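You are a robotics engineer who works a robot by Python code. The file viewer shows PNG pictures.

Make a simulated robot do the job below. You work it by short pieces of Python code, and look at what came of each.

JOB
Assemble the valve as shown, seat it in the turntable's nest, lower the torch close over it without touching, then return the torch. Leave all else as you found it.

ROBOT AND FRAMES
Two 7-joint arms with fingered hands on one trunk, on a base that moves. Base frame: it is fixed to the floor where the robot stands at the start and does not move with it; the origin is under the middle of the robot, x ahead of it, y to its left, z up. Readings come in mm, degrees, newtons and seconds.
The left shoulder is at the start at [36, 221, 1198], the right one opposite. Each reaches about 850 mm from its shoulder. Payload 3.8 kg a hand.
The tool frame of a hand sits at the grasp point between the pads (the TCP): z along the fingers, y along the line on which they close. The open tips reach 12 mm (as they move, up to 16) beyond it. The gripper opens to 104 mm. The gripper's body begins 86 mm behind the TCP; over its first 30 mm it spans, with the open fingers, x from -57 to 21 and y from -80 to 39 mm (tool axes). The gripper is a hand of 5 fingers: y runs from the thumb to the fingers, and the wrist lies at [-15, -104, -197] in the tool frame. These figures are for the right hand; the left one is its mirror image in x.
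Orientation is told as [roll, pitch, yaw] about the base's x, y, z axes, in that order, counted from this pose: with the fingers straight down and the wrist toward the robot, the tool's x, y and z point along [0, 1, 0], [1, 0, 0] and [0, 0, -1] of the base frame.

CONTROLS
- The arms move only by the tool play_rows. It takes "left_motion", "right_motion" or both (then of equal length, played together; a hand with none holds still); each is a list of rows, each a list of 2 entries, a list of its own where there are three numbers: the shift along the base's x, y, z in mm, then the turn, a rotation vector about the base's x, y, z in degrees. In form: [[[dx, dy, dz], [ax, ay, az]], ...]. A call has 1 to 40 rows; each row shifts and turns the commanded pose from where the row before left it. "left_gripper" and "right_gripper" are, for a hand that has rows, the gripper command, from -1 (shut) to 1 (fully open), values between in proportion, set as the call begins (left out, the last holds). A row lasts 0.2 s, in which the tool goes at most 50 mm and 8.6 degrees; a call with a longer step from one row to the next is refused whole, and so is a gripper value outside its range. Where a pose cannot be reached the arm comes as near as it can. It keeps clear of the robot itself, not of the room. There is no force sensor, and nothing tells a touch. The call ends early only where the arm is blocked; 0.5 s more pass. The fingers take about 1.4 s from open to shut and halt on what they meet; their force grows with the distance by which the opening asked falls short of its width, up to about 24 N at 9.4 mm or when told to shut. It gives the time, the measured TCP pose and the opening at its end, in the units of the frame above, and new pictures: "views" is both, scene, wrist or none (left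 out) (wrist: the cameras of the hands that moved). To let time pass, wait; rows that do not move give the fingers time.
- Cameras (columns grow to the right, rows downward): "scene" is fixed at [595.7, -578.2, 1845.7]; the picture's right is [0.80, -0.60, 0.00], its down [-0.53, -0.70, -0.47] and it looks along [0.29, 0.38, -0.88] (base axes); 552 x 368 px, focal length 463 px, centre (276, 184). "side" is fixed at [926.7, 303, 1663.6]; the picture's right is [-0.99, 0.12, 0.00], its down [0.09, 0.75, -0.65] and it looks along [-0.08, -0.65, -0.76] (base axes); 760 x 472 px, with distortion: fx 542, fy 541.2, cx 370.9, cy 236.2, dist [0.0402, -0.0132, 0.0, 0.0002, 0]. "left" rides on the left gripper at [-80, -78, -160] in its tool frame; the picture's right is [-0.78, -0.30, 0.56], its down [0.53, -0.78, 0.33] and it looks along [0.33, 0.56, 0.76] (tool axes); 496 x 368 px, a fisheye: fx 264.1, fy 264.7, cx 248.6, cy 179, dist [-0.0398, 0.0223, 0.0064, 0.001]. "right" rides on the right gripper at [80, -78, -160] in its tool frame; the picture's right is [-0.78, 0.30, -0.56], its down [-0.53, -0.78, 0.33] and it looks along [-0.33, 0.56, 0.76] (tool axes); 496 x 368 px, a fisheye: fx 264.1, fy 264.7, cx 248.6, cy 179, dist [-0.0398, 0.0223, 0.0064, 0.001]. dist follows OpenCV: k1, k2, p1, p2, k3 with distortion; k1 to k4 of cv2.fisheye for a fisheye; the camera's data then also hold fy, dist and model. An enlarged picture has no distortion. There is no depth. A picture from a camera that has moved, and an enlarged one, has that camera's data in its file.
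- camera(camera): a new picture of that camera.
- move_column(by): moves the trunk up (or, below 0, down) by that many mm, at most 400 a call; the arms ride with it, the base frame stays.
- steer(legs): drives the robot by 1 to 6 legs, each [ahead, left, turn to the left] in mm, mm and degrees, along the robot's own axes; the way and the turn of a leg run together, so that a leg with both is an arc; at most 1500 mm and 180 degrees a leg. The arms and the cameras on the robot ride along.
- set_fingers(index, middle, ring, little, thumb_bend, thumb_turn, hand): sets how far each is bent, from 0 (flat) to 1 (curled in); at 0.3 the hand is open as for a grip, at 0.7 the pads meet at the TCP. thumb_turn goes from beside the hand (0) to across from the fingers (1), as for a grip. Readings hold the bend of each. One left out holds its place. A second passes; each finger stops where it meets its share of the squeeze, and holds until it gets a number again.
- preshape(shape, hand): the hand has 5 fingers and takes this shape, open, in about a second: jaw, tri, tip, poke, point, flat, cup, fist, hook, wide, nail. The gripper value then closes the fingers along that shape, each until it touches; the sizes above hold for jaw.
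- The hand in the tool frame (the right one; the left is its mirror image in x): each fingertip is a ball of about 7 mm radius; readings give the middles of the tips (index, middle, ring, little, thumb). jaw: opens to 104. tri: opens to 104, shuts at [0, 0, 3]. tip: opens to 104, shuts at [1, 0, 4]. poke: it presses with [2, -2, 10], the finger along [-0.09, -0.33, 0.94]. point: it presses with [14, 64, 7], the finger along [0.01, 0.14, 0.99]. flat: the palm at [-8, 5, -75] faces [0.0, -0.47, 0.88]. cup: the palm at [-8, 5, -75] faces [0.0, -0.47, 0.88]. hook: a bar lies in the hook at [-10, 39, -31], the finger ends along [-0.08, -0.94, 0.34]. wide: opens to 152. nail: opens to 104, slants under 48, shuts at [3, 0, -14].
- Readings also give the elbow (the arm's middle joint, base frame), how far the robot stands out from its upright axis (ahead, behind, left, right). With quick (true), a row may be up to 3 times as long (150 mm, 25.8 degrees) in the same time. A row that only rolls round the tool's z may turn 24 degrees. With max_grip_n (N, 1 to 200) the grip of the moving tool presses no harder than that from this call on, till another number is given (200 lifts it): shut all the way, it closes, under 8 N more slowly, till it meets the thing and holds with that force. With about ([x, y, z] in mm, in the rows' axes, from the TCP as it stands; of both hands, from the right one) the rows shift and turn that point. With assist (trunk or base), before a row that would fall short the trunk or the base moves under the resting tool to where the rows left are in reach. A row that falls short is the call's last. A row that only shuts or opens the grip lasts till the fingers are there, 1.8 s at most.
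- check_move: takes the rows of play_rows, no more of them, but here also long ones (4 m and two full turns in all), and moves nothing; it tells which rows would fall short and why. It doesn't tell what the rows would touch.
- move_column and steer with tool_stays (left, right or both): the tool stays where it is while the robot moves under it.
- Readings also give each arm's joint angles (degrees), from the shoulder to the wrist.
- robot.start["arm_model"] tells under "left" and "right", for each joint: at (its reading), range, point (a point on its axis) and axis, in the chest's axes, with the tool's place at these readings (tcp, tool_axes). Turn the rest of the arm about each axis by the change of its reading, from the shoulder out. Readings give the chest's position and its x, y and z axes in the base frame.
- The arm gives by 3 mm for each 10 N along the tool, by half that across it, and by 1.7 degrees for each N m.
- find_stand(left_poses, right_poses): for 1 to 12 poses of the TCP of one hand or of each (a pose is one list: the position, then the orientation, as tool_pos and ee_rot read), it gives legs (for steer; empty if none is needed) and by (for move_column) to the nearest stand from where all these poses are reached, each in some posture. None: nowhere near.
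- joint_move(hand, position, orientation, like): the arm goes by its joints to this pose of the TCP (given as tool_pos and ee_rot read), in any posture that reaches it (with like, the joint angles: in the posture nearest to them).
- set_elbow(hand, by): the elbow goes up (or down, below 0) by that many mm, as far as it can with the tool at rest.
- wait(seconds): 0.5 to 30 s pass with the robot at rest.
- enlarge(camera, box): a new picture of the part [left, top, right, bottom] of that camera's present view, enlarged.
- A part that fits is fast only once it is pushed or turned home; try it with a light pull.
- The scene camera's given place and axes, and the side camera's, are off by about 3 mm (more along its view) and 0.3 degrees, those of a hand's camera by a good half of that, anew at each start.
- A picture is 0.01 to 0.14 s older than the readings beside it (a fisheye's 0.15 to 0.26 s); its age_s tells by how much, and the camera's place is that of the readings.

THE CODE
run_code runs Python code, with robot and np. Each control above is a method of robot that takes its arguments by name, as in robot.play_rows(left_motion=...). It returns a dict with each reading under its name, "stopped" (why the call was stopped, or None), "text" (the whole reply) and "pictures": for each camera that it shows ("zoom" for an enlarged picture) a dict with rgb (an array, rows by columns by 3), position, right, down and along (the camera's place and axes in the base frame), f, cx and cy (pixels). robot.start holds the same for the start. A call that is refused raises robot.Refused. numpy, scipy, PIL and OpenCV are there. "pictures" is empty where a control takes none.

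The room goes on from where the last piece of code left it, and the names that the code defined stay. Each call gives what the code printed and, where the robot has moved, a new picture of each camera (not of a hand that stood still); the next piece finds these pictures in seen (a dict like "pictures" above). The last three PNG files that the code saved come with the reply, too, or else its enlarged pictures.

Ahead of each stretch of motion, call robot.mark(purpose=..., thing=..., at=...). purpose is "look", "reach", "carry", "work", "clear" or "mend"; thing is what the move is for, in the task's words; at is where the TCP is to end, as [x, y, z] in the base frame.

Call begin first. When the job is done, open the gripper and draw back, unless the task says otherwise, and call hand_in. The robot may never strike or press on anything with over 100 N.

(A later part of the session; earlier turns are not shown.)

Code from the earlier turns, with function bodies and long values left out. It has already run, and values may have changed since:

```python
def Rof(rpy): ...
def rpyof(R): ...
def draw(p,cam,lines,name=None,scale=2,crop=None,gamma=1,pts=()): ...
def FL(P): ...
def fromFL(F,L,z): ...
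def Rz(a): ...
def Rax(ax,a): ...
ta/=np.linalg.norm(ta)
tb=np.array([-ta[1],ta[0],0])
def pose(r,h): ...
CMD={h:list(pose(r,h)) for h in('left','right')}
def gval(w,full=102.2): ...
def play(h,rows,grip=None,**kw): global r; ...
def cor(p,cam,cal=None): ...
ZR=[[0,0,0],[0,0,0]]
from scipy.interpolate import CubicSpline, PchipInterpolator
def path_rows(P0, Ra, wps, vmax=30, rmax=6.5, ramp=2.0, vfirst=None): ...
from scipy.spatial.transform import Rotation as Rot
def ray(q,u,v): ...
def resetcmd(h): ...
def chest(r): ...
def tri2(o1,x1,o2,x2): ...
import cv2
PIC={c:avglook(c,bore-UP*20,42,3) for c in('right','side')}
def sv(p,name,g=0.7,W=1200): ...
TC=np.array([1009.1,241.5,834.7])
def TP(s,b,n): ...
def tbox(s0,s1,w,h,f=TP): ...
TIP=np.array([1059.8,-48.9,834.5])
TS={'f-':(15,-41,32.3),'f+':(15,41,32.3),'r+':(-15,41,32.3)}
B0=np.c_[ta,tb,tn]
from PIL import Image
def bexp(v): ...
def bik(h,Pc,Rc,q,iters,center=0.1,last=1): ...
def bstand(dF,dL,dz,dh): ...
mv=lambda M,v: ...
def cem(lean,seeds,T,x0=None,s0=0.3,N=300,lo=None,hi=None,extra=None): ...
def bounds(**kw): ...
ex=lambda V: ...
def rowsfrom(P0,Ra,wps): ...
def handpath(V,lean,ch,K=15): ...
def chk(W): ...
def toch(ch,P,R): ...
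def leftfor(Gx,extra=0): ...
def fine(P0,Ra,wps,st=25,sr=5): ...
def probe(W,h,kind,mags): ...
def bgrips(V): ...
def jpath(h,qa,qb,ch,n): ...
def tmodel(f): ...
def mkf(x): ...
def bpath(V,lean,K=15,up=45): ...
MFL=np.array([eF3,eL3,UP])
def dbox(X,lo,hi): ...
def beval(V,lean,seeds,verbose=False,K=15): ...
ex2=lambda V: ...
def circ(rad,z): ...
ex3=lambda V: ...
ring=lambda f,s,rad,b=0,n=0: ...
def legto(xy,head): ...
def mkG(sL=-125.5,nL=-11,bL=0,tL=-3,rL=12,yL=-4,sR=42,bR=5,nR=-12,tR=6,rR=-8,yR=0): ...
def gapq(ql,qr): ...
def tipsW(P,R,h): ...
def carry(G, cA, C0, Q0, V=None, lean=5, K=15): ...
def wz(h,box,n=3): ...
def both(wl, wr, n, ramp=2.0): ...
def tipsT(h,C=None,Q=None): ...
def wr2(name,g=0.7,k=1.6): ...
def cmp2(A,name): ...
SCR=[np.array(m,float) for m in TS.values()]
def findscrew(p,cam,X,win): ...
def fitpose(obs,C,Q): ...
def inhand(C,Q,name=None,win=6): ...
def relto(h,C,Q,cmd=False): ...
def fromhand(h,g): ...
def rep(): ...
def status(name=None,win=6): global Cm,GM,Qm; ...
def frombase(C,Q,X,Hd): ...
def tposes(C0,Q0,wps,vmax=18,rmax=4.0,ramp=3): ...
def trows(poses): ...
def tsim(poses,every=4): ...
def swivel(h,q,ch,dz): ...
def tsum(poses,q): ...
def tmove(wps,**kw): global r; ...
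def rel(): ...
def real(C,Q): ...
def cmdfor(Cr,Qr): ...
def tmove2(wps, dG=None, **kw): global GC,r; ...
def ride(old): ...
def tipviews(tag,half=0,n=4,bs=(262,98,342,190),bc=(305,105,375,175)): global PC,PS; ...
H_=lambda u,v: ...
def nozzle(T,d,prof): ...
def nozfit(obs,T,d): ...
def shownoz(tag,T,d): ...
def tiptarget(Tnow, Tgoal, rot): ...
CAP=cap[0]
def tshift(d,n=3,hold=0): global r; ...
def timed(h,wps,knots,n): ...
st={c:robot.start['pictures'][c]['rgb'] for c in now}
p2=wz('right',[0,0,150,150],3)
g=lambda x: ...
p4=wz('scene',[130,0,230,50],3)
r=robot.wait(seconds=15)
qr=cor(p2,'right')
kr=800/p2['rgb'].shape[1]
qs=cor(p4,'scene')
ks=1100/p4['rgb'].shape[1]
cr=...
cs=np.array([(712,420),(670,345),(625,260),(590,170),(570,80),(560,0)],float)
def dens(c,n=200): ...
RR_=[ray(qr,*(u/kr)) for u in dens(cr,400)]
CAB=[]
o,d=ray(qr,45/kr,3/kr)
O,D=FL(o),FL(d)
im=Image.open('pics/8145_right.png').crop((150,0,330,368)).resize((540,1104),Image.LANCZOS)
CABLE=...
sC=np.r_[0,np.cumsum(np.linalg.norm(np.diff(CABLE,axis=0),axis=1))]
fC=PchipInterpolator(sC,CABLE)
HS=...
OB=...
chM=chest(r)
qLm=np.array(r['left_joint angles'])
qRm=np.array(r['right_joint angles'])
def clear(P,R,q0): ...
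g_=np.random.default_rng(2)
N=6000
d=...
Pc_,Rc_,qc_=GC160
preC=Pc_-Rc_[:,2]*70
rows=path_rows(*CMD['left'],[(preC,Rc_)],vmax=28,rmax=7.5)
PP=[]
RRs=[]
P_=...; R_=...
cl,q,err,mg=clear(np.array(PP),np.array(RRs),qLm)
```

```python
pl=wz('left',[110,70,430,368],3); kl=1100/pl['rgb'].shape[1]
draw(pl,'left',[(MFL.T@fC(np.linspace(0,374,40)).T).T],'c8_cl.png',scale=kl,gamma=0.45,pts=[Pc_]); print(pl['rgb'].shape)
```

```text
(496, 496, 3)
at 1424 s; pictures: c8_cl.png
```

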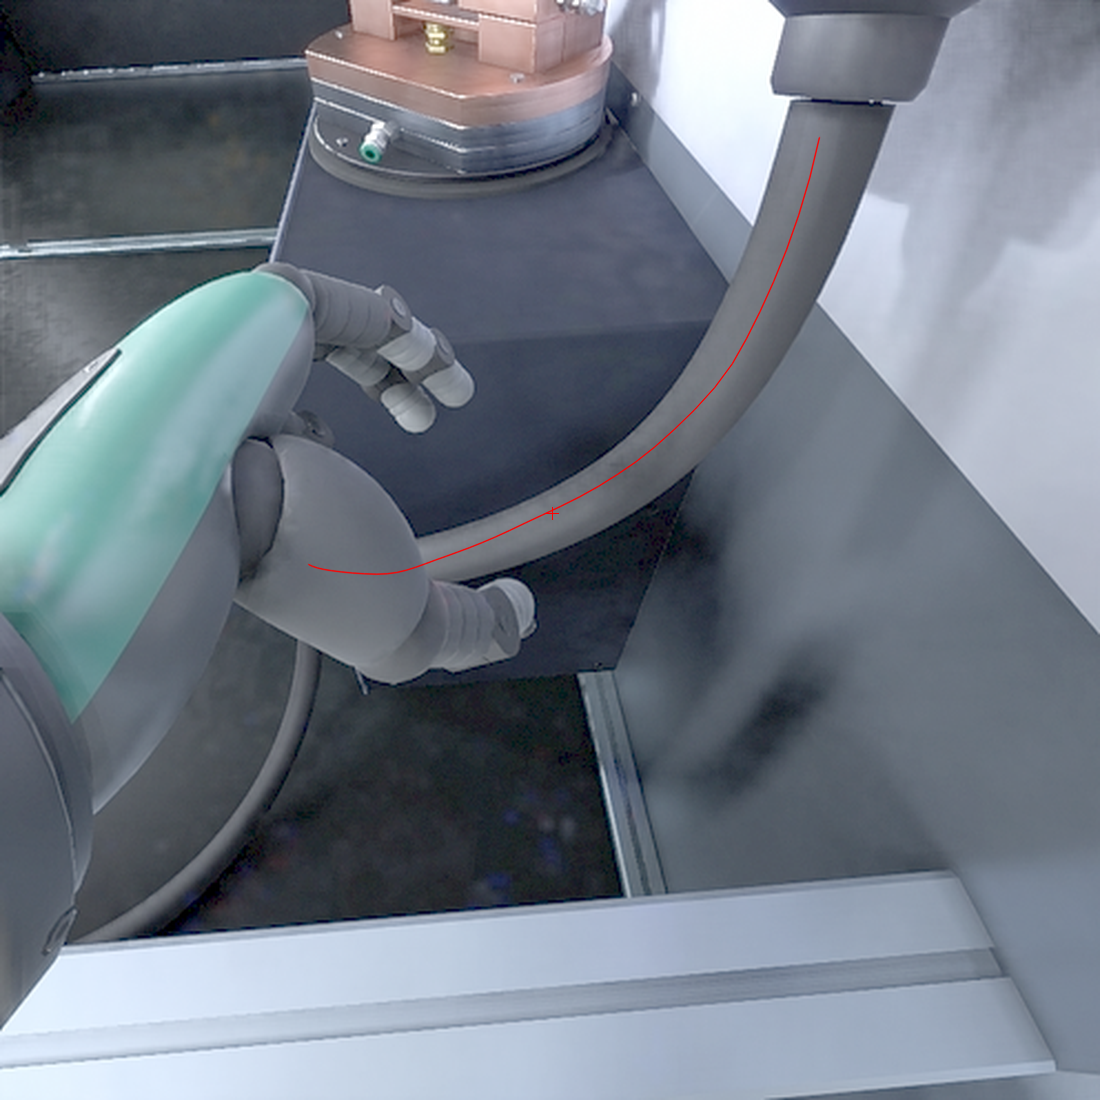

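```python
Pg=Pc_+Rc_[:,2]*3
rows=path_rows(*CMD['left'],[(Pg,Rc_)],vmax=16)
play('left',rows); play('left',[ZR]*6,grip=-1,max_grip_n=15); wr2('c8_w17.png',g=0.5)
```

```text
t 1427.8 stop None | cmd [1074.58  527.83  900.86] [ 55.39 -13.17 -33.21] | read [1076.3  527.9  899.7] [55.6, -13.4, -33.3] gap 59.2
 tips [[-9.0, 36.8, 3.5], [9.6, 37.1, 4.2], [25.2, -6.5, -56.0], [35.2, -7.8, -62.5], [0.1, -38.6, 2.6]] q [39.6, 32.8, -55.6, 74.0, -26.7, -40.6, 29.6]
t 1431.6 stop None | cmd [1074.58  527.83  900.86] [ 55.39 -13.17 -33.21] | read [1074.3  527.3  898.8] [55.6, -13.3, -33.4] gap 6.1
 tips [[-7.5, 6.9, 5.1], [8.0, 10.5, 5.4], [25.0, -6.1, -65.1], [37.1, -6.0, -69.9], [0.2, -16.5, 2.8]] q [39.6, 32.9, -55.7, 74.0, -26.6, -40.7, 29.5]
at 1432 s; pictures: scene, left, side, c8_w17.png
```

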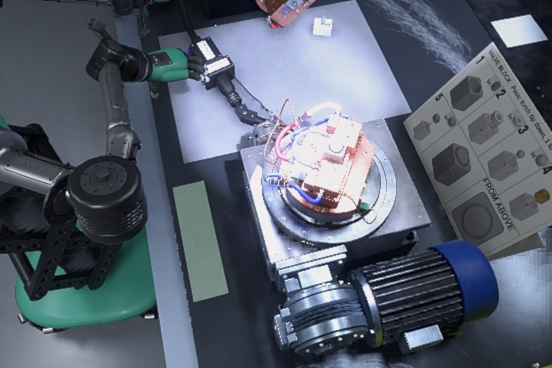

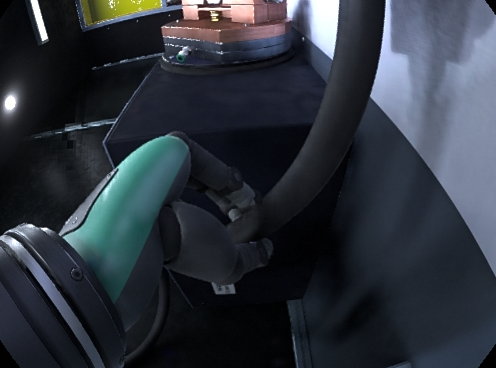

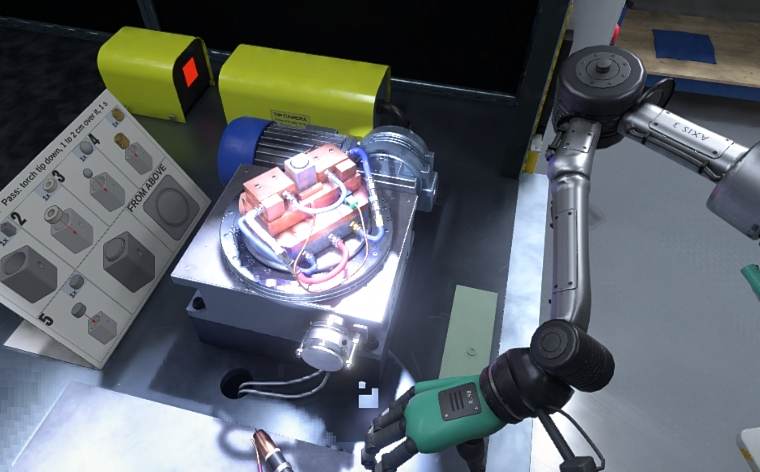

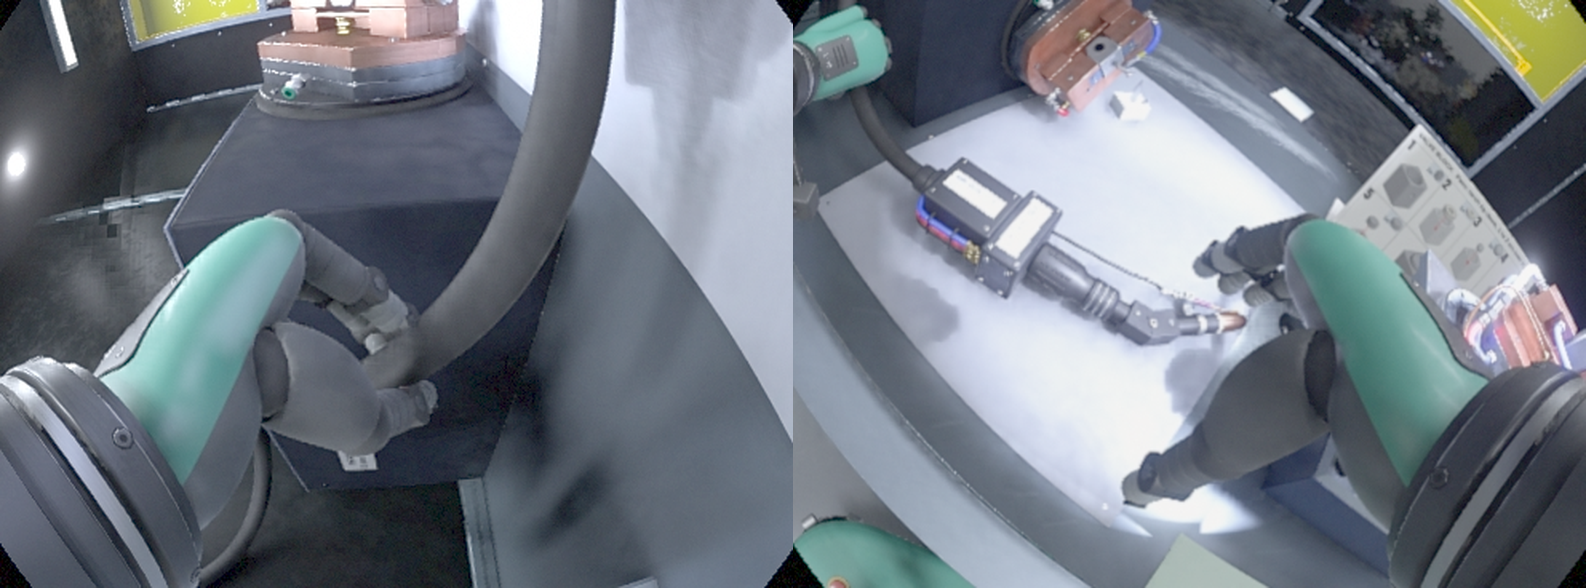

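```python
Pp=fromFL(722,812,898); Pm=fromFL(765,846,895)
rows=path_rows(*CMD['left'],[(Pm,Rc_),(Pp,Rc_)],vmax=12)
P_,R_=CMD['left']; PP=[];RRs=[]
for dp,dr in rows: P_=P_+dp; R_=Rot.from_rotvec(np.radians(dr)).as_matrix()@R_; PP.append(P_); RRs.append(R_)
cl,q,err,mg=clear(np.array(PP),np.array(RRs),np.array(r['left_joint angles'])); print(len(rows),{k:round(v.min()) for k,v in cl.items()},err.max(),mg.min())
robot.mark(purpose='mend',thing='torch cable',at=Pp.tolist())
if min(v.min() for v in cl.values())>15:
    play('left',rows+[ZR]*3); wr2('c8_w18.png',g=0.5)
```

```text
12 {'box': 23, 'post': 49, 'door': 72, 'handle': 69, 'bench': 73, 'torch': 42} 2.866587482981102e-10 45.96544780357432
t 1435.9 stop None | cmd [973.27 483.09 898.  ] [ 55.39 -13.17 -33.21] | read [975.2 485.  894.5] [55.3, -13.6, -32.9] gap 4.4
 tips [[-8.4, 7.4, 4.2], [6.6, 11.4, 6.9], [25.7, -3.7, -65.9], [37.1, -6.0, -69.9], [0.9, -17.4, 2.5]] q [27.1, 39.2, -56.5, 97.1, -32.1, -55.7, 32.0]
at 1437 s; pictures: scene, left, side, c8_w18.png
```

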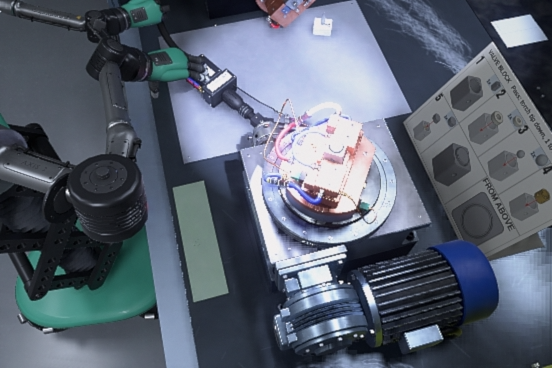

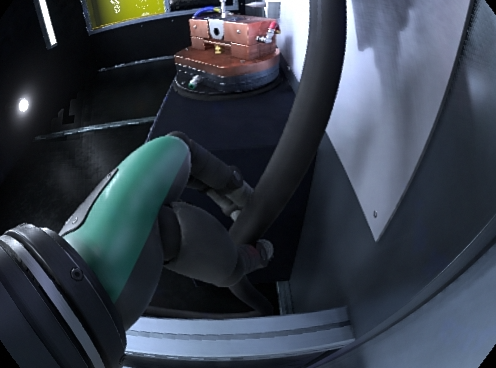

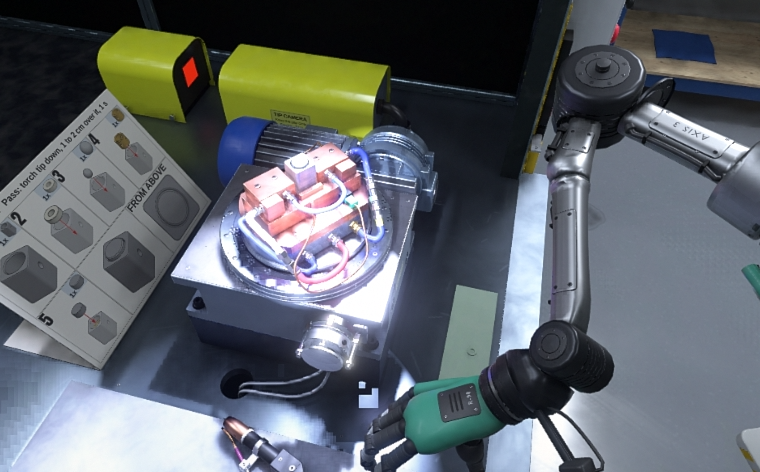

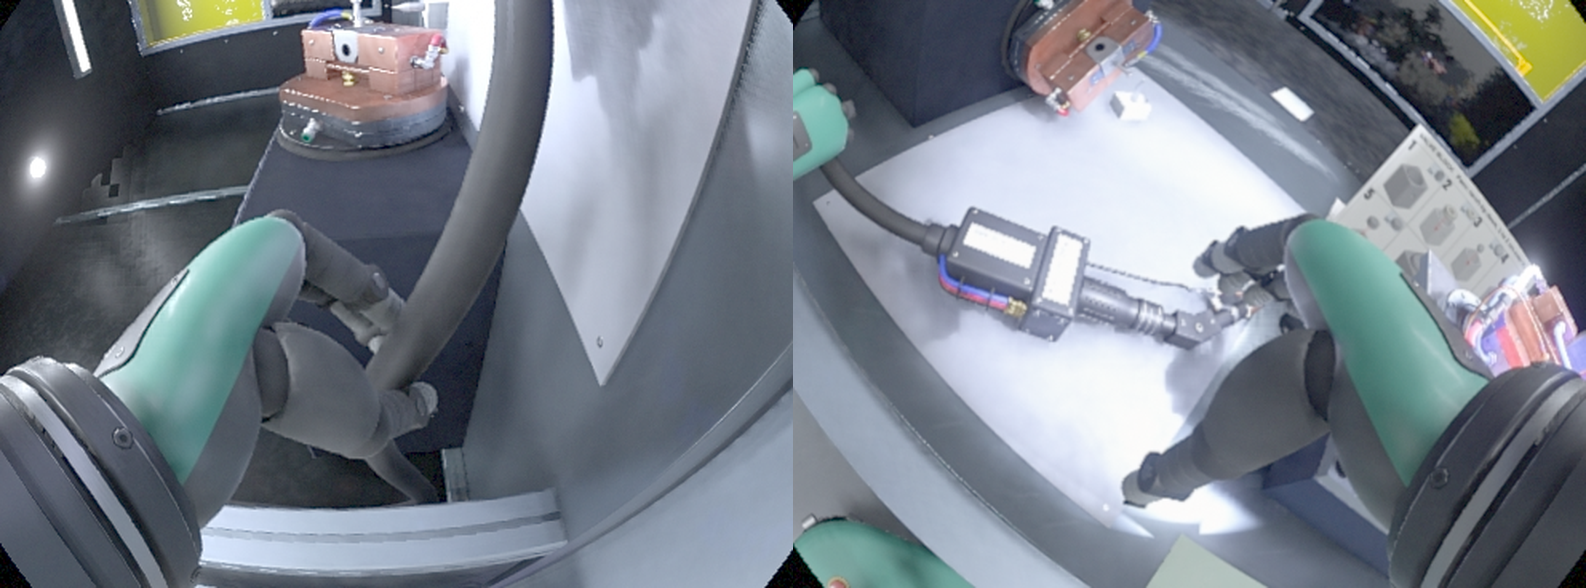

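```python
pr=wz('right',[60,100,260,250],3); PIC['pr']=pr; kr=1100/pr['rgb'].shape[1]
draw(pr,'right',tmodel(TP),'c8_y1.png',scale=kr,gamma=0.6)
pf=wz('scene',[160,40,280,120],4); kf=1100/pf['rgb'].shape[1]; draw(pf,'scene',[],'c8_y2.png',scale=kf,gamma=0.7)
pt2=wz('side',[205,400,305,470],3); kt=1000/pt2['rgb'].shape[1]; draw(pt2,'side',[],'c8_y3.png',scale=kt)
```

```text
at 1442 s; pictures: c8_y1.png, c8_y2.png, c8_y3.png
```

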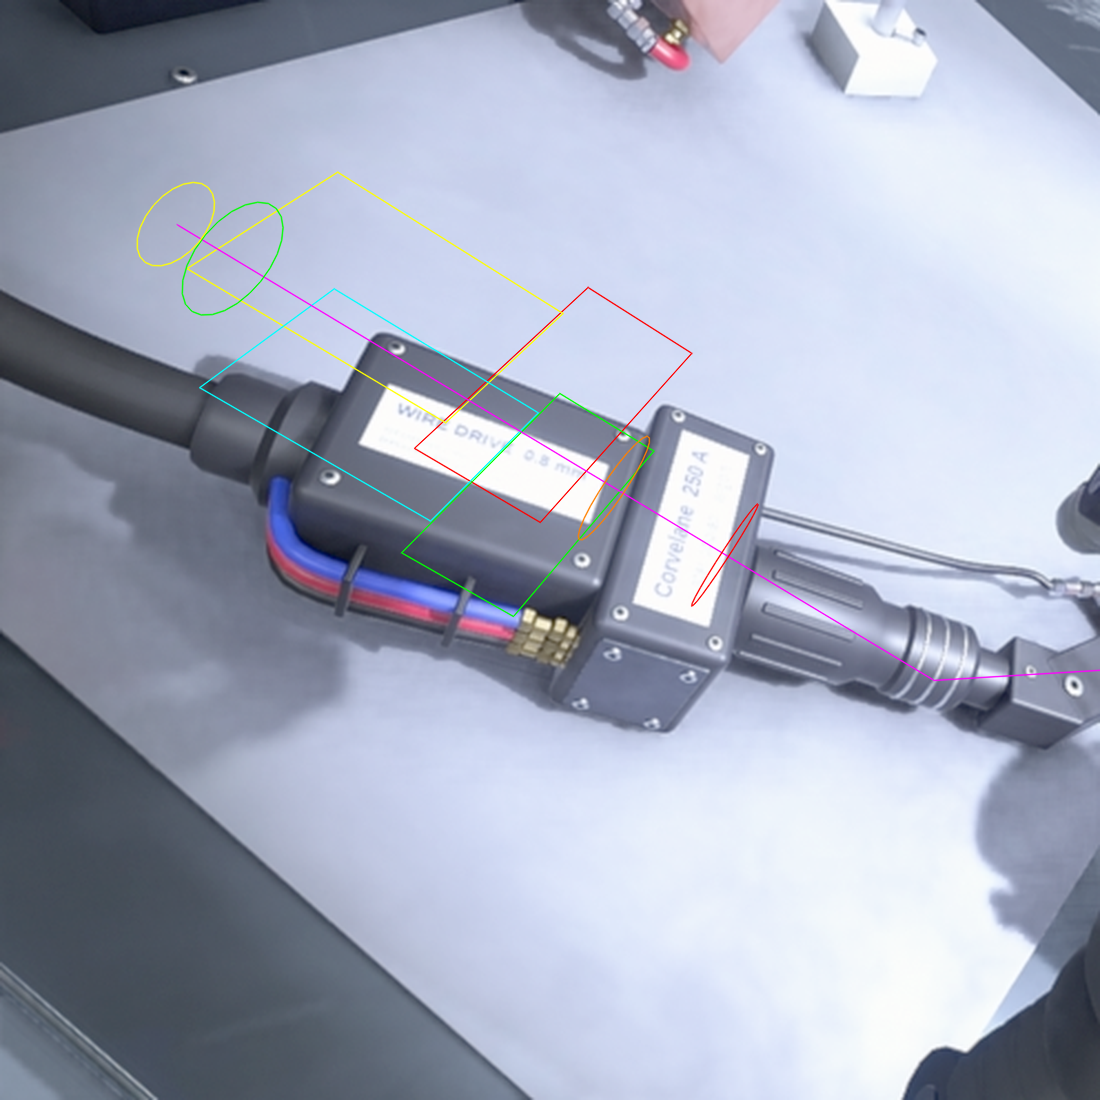

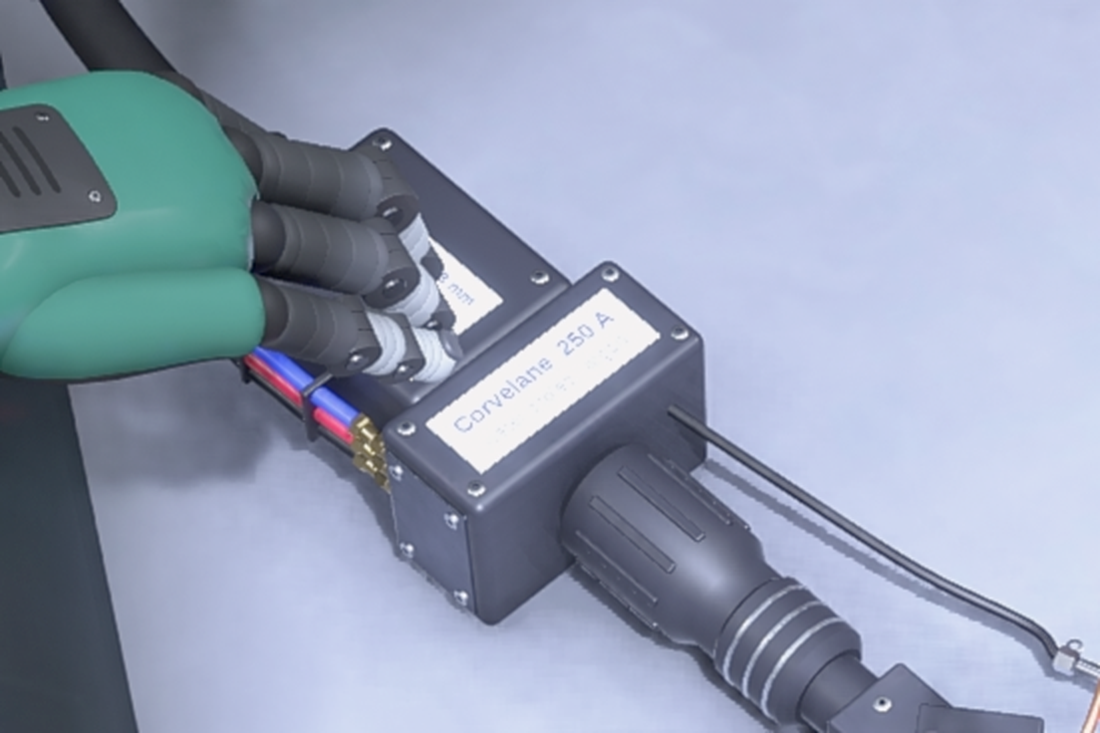

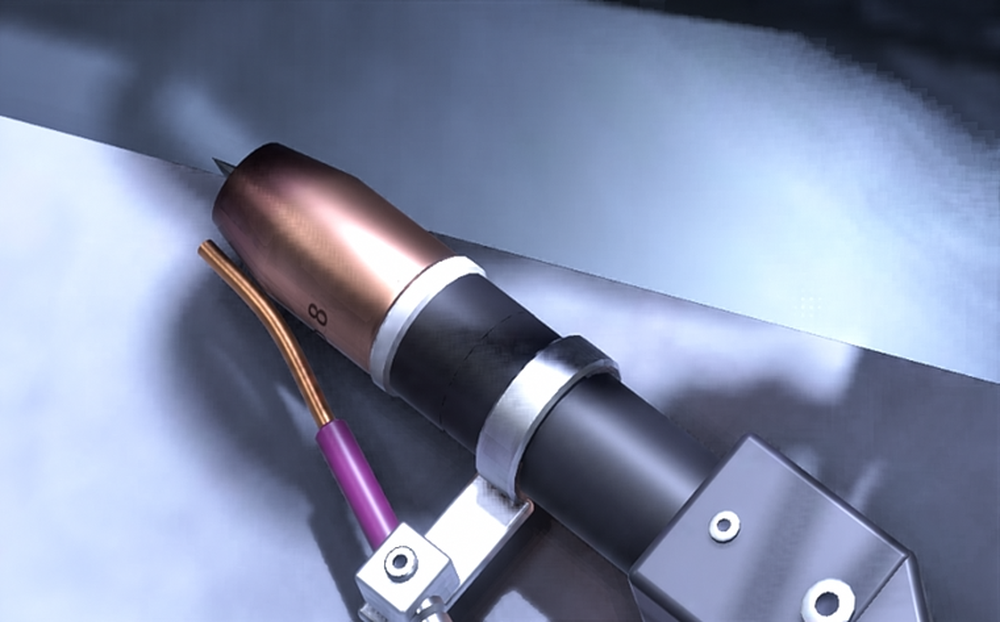

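```python
obs=[(pr,'right',(u/kr,v/kr),np.array(TS[n])) for n,(u,v) in {'b+':(397,347),'b-':(330,477),'r+':(679,415),'f+':(761,449),'r-':(620,612),'f-':(716,642)}.items()]
obs+=[(pf,'scene',(u/kf,v/kf),np.array(TS[n])) for n,(u,v) in {'b+':(382,143),'r+':(610,272),'f+':(680,333),'r-':(405,428),'f-':(476,488)}.items()]
obs+=[(pt2,'side',(213/kt,158/kt),np.array([279.9,92.6,-0.2]))]
Cm,Qm,e=fitpose(obs,TC+40*ta-20*tb,Rz(15)); print(np.round(e,1),np.round(B0.T@(Cm-TC),1),np.round(B0.T@Rot.from_matrix(Qm).as_rotvec(degrees=True),1))
Gl=Cm-137*Qm@ta; print('gland now',np.round(FL(Gl)),'first',np.round(FL(TP(-137,0,0))),'hand',np.round(FL(pose(r,'left')[0])),'hand in torch frame',np.round(B0.T@Qm.T@(pose(r,'left')[0]-Cm)),'C',np.round(FL(Cm)),'tip',np.round(FL(Cm+Qm@(TIP-TC))))
def tpose(name=None,win=7,guess=None):
    global Cm,Qm
    C,Q=(Cm,Qm) if guess is None else guess
    Z={'right':wz('right',[50,70,290,250],3),'scene':wz('scene',[160,26,280,120],3)}
    for wn in(win,3):
        obs=[(p,c,f[0],m) for c,p in Z.items() for m in SCR for f in [findscrew(p,c,C+Q@B0@m,wn)] if f and f[1]>0.03]; C,Q,e=fitpose(obs,C,Q)
    Cm,Qm=C,Q; print('n',len(obs),np.round(e,1),'offset (s,b,n)',np.round(B0.T@(C-TC),1),'turn',np.round(B0.T@Rot.from_matrix(Q).as_rotvec(degrees=True),1))
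    if name: Image.fromarray(np.hstack([draw(p,c,tbox(-21,21,47,31,TP)+tbox(-105,-21,32,29,TP),scale=740/p['rgb'].shape[0],gamma=0.6,pts=[C+Q@B0@m for m in SCR])[:738] for c,p in Z.items()])).save(name)
```

```text
[0.8 0.5 0.5 0.2 0.4 0.8 0.1 0.1 0.7 0.6 0.5 0.3] [ 56.7 -18.7   0.1] [-0.3  4.1 17.1]
gland now [771. 659. 845.] first [813. 735. 835.] hand [723. 814. 894.] hand in torch frame [-298.   38.   38.] C [841. 542. 835.] tip [1063.  349.  815.]
at 1442 s; pictures: none, as the robot has not moved
```

```python
def cablemove(wps,vmax=10,**kw):
    rows=path_rows(*CMD['left'],wps,vmax=vmax); P_,R_=CMD['left']; PP=[];RRs=[]
    for dp,dr in rows: P_=P_+dp; R_=Rot.from_rotvec(np.radians(dr)).as_matrix()@R_; PP.append(P_); RRs.append(R_)
    cl,q,err,mg=clear(np.array(PP),np.array(RRs),np.array(r['left_joint angles'])); print(len(rows),{k:round(v.min()) for k,v in cl.items()},round(err.max(),1),round(mg.min()))
    if min(v.min() for v in cl.values())>10 and err.max()<1: play('left',rows+[ZR]*2,**kw); return True
    return False
Pb2=fromFL(799,888,892); robot.mark(purpose='mend',thing='torch',at=Pb2.tolist())
cablemove([(fromFL(770,846,890),Rc_),(Pb2,Rc_)],max_grip_n=24); wr2('c8_w19.png',g=0.5)
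tpose('c8_y4.png',win=10,guess=(TC+10*ta-3*tb,Rz(4)@Rax(tb,3)))
```

```text
14 {'box': 22, 'post': 51, 'door': 74, 'handle': 72, 'bench': 68, 'torch': 41} 0.0 47
t 1445.9 stop None | cmd [1073.1   524.78  892.  ] [ 55.39 -13.17 -33.21] | read [1073.8  521.1  888.8] [55.0, -13.7, -33.2] gap 5.1
 tips [[-6.7, 7.2, 4.6], [11.6, 11.2, 6.9], [25.7, -3.7, -65.9], [37.1, -6.0, -69.9], [1.8, -17.5, 3.6]] q [38.9, 31.6, -55.7, 72.8, -28.4, -40.4, 31.3]
n 12 [0.5 0.5 0.2 0.6 0.4 0.2 3.6 0.7 0.7 3.  0.3 0.1] offset (s,b,n) [14.9 -4.2 -0.3] turn [0.2 4.7 0.2]
at 1449 s; pictures: scene, left, side, c8_w19.png, c8_y4.png
```

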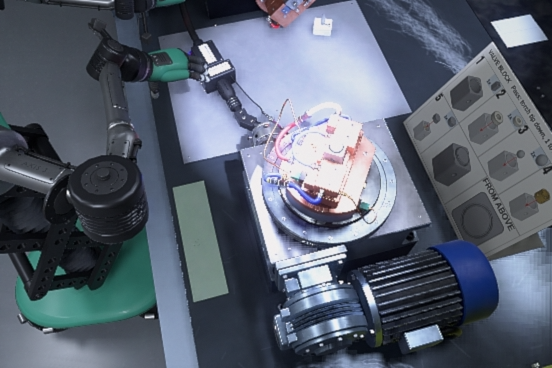

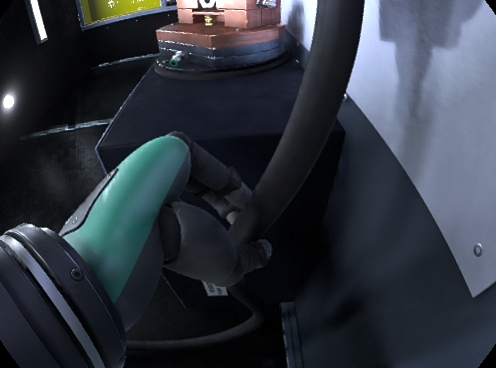

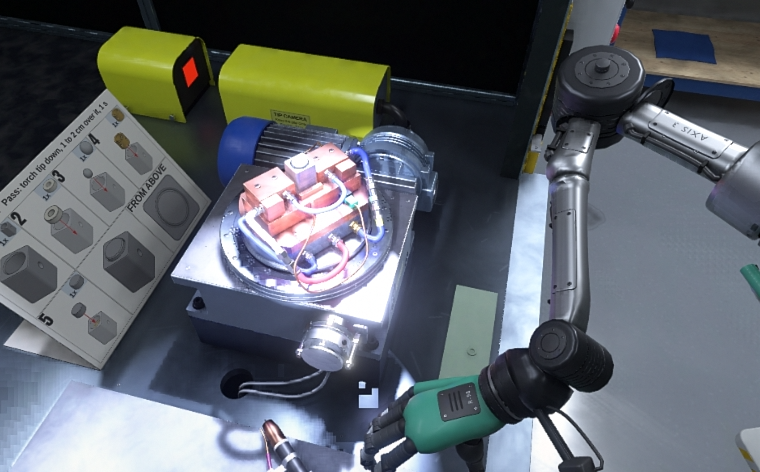

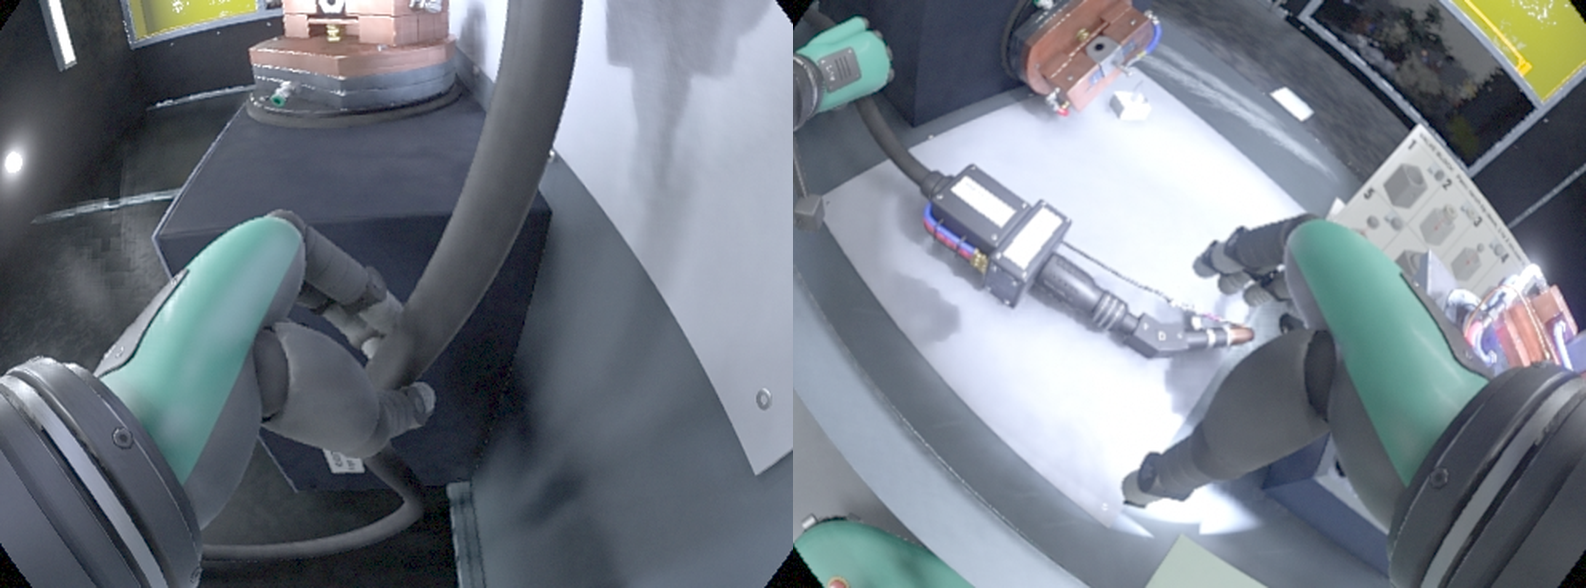

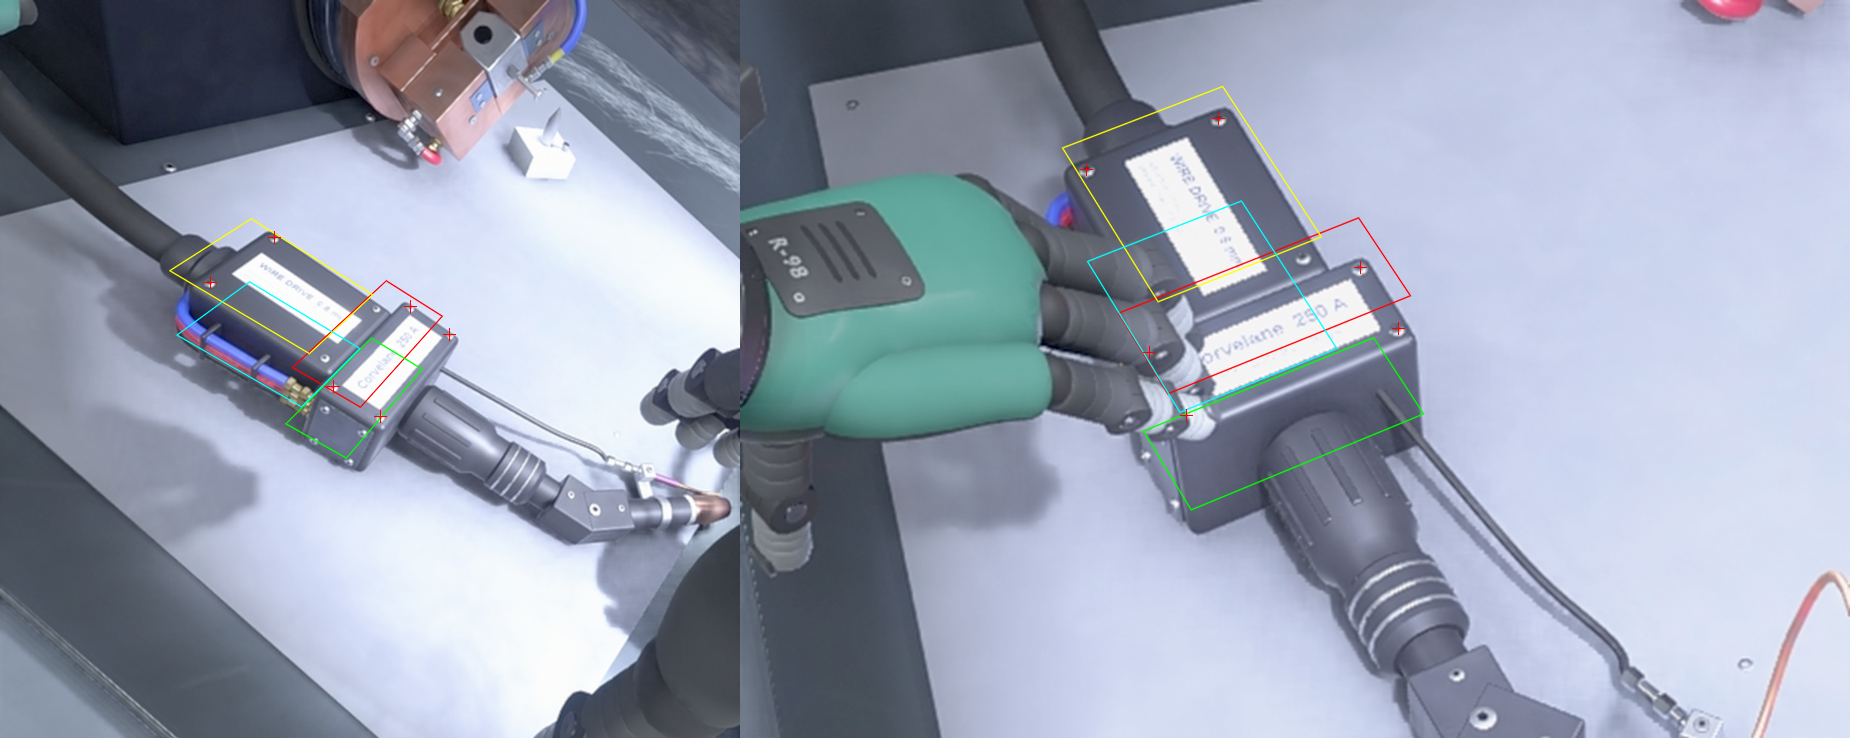

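```python
Pb3=CMD['left'][0]-19*ta+3*tb+[0,0,-16]; robot.mark(purpose='mend',thing='torch',at=Pb3.tolist())
if cablemove([(Pb3,Rc_)],vmax=7):
    tpose(None,win=8,guess=(TC+2*ta-2*tb,Rax(tb,3)))
    Pend=fromFL(690,700,1030); robot.mark(purpose='clear',thing='torch cable',at=Pend.tolist())
    play('left',[ZR]*3,grip=gval(60,104))
    cablemove([(Pb3-Rc_[:,2]*70,Rc_),(Pend,Rof([20,-22,-15]))],vmax=26)
    wr2('c8_w20.png',g=0.5); tpose('c8_y5.png',win=8,guess=(TC+2*ta-2*tb,np.eye(3)))
```

```text
6 {'box': 22, 'post': 38, 'door': 60, 'handle': 63, 'bench': 54, 'torch': 62} 0.0 54
t 1451.2 stop None | cmd [1078.85  543.14  876.  ] [ 55.39 -13.17 -33.21] | read [1078.9  538.9  872.8] [55.0, -13.7, -33.1] gap 5.1
 tips [[-6.9, 5.9, 3.1], [11.6, 11.2, 6.9], [25.7, -3.7, -65.9], [37.1, -6.0, -69.9], [1.8, -17.5, 3.6]] q [38.9, 30.8, -55.0, 67.6, -31.3, -36.2, 34.3]
n 11 [0.5 0.9 0.7 0.5 0.5 2.8 3.6 3.2 0.7 0.4 0.6] offset (s,b,n) [ 0.7 -3.5 -0.6] turn [-0.2  4.5 -0.6]
t 1454.2 stop None | cmd [1078.85  543.14  876.  ] [ 55.39 -13.17 -33.21] | read [1079.4  542.   873.6] [55.6, -13.5, -33.3] gap 60.1
 tips [[-8.7, 36.7, 4.3], [8.3, 37.8, 4.5], [25.0, -6.7, -55.6], [36.6, -8.4, -62.3], [0.1, -37.9, 3.4]] q [38.9, 31.1, -55.1, 67.6, -31.7, -36.2, 34.1]
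13 {'box': 25, 'post': 39, 'door': 63, 'handle': 66, 'bench': 57, 'torch': 64} 0.0 17
t 1457.5 stop None | cmd [ 901.71  391.18 1030.  ] [ 20. -22. -15.] | read [ 900.4  390.6 1028.5] [20.2, -22.1, -14.8] gap 60.1
 tips [[-8.7, 36.7, 4.3], [8.3, 37.8, 4.5], [25.0, -6.7, -55.6], [36.6, -8.4, -62.3], [0.1, -37.9, 3.4]] q [27.3, 37.8, -44.2, 127.3, -5.2, -78.9, 36.5]
n 11 [0.6 0.7 0.6 0.4 0.2 3.6 3.1 2.6 1.4 0.6 0.5] offset (s,b,n) [-0.3 -3.2 -1.6] turn [ 0.2  1.  -0.2]
at 1461 s; pictures: scene, left, side, c8_w20.png, c8_y5.png
```

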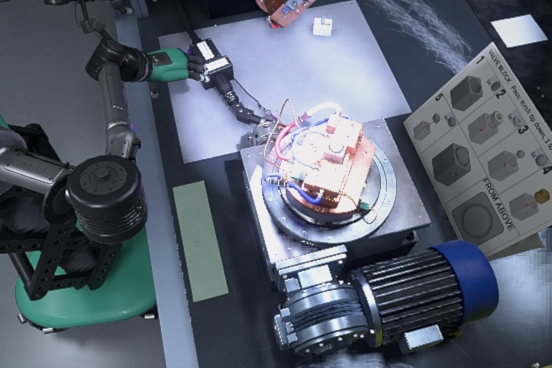

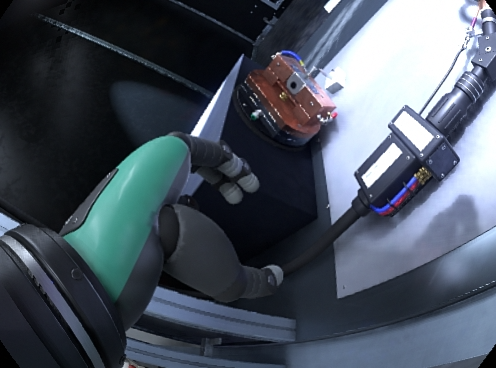

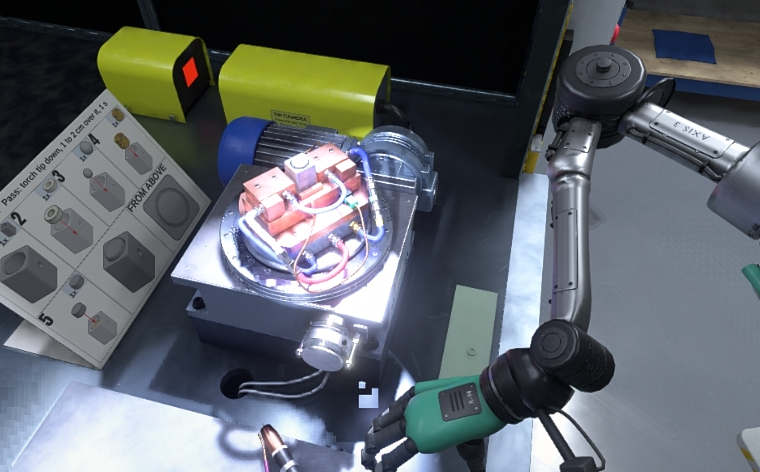

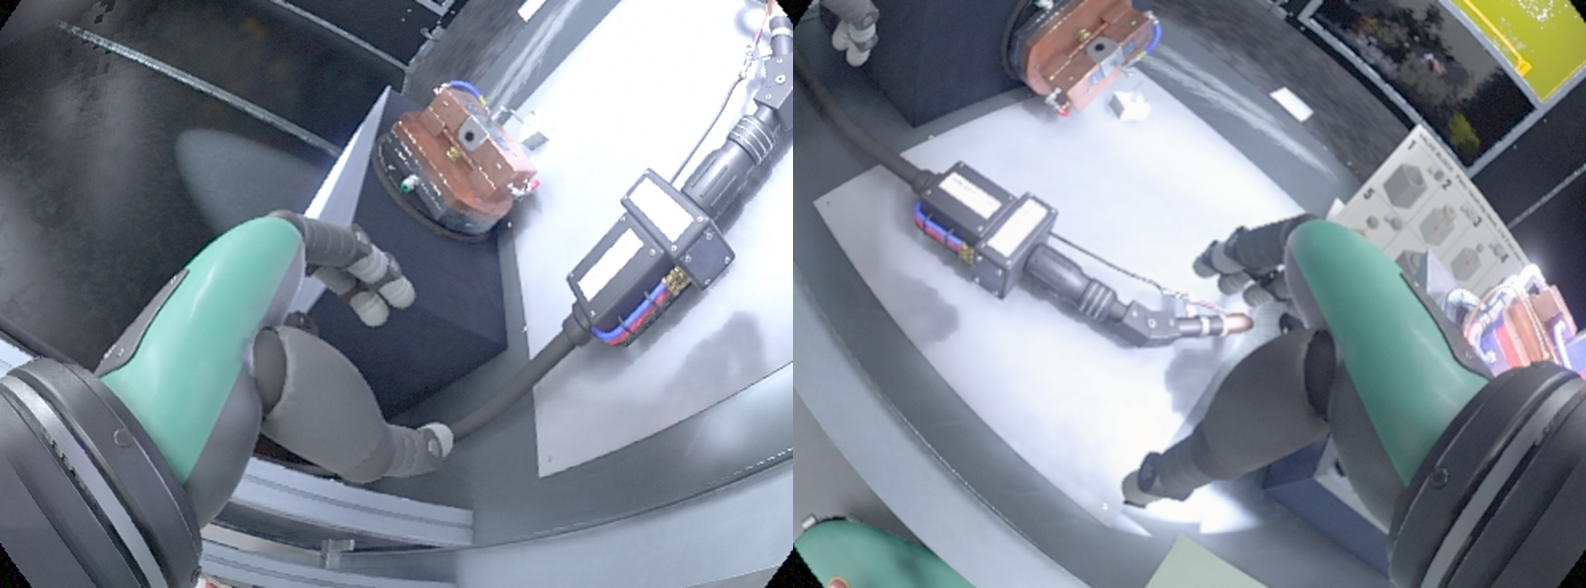

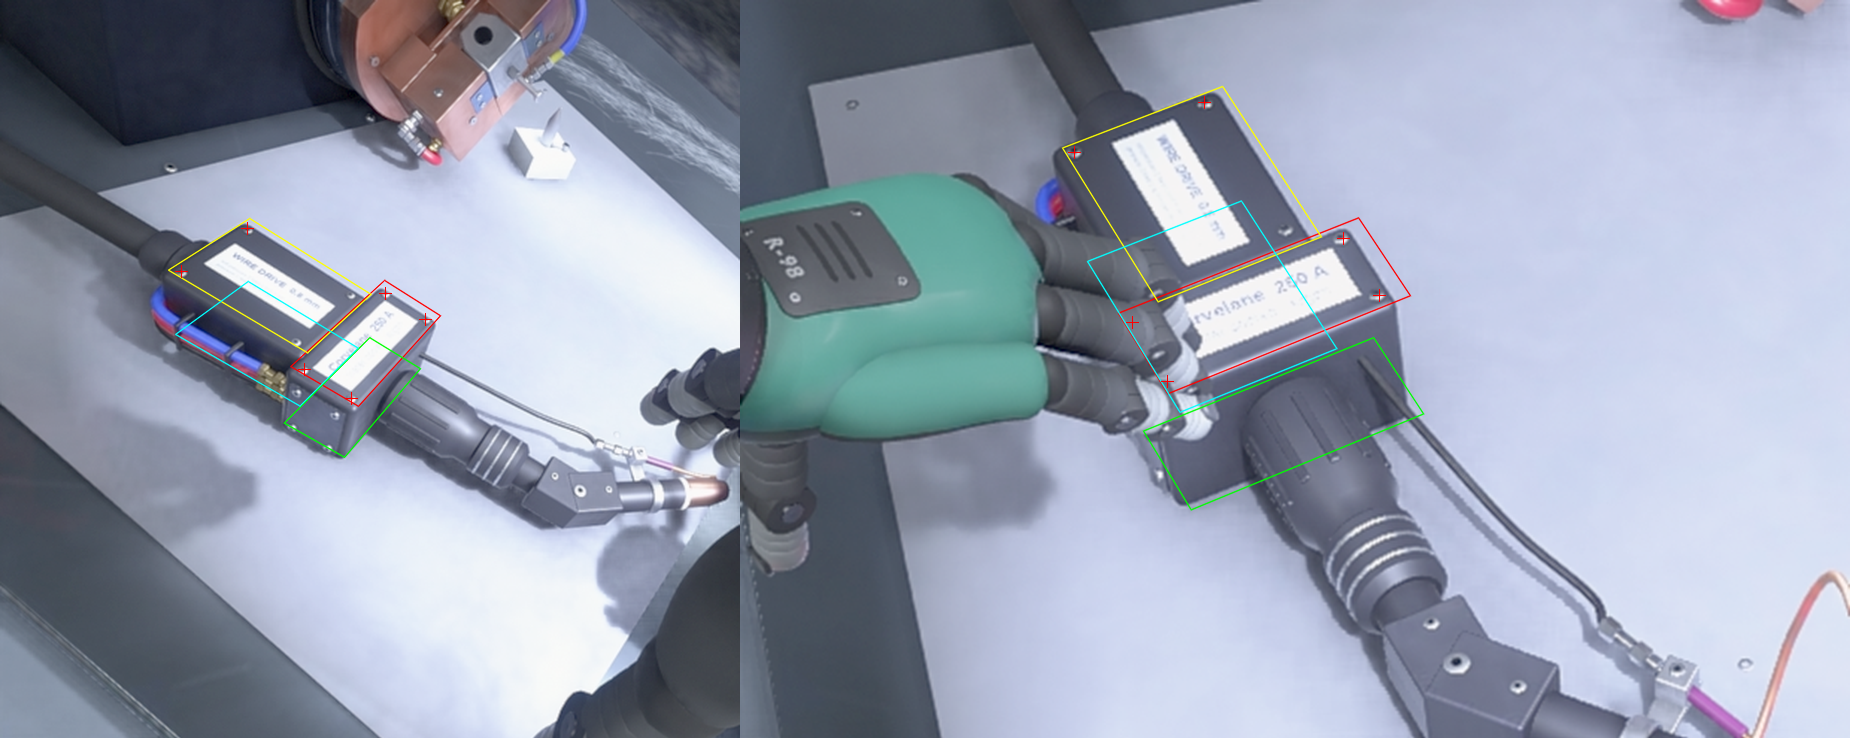

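```python
r=robot.wait(seconds=3)
now={c:robot.camera(camera=c)['pictures'][c]['rgb'] for c in('scene','side')}
A=np.vstack([np.hstack([cv2.resize(x['scene'],(780,520),interpolation=cv2.INTER_CUBIC),cv2.resize(x['side'],(837,520),interpolation=cv2.INTER_CUBIC)]) for x in(st,now)])
Image.fromarray(A).save('c8_fin2.png'); tpose(None,win=4)
pv=wz('side',[262,128,342,200],3); draw(pv,'side',[],'c8_fin_v2.png',scale=1000/pv['rgb'].shape[1],pts=[CAP])
p7=wz('right',[0,0,150,150],3); sv(p7,'c8_fin_c.png',0.45,800)
print(r['left_finger_gap'],r['right_finger_gap'],np.round(FL(r['left_tool_pos'])),np.round(FL(r['right_tool_pos'])))
```

```text
n 11 [0.8 0.7 0.3 0.3 0.5 0.3 2.  3.2 0.3 0.2 0. ] offset (s,b,n) [ 0.6 -4.4  0.3] turn [ 1.   0.6 -1. ]
60.1 96.3 [ 689.  699. 1028.] [ 737.  421. 1030.]
at 1472 s; pictures: scene, side, c8_fin2.png, c8_fin_v2.png, c8_fin_c.png
```

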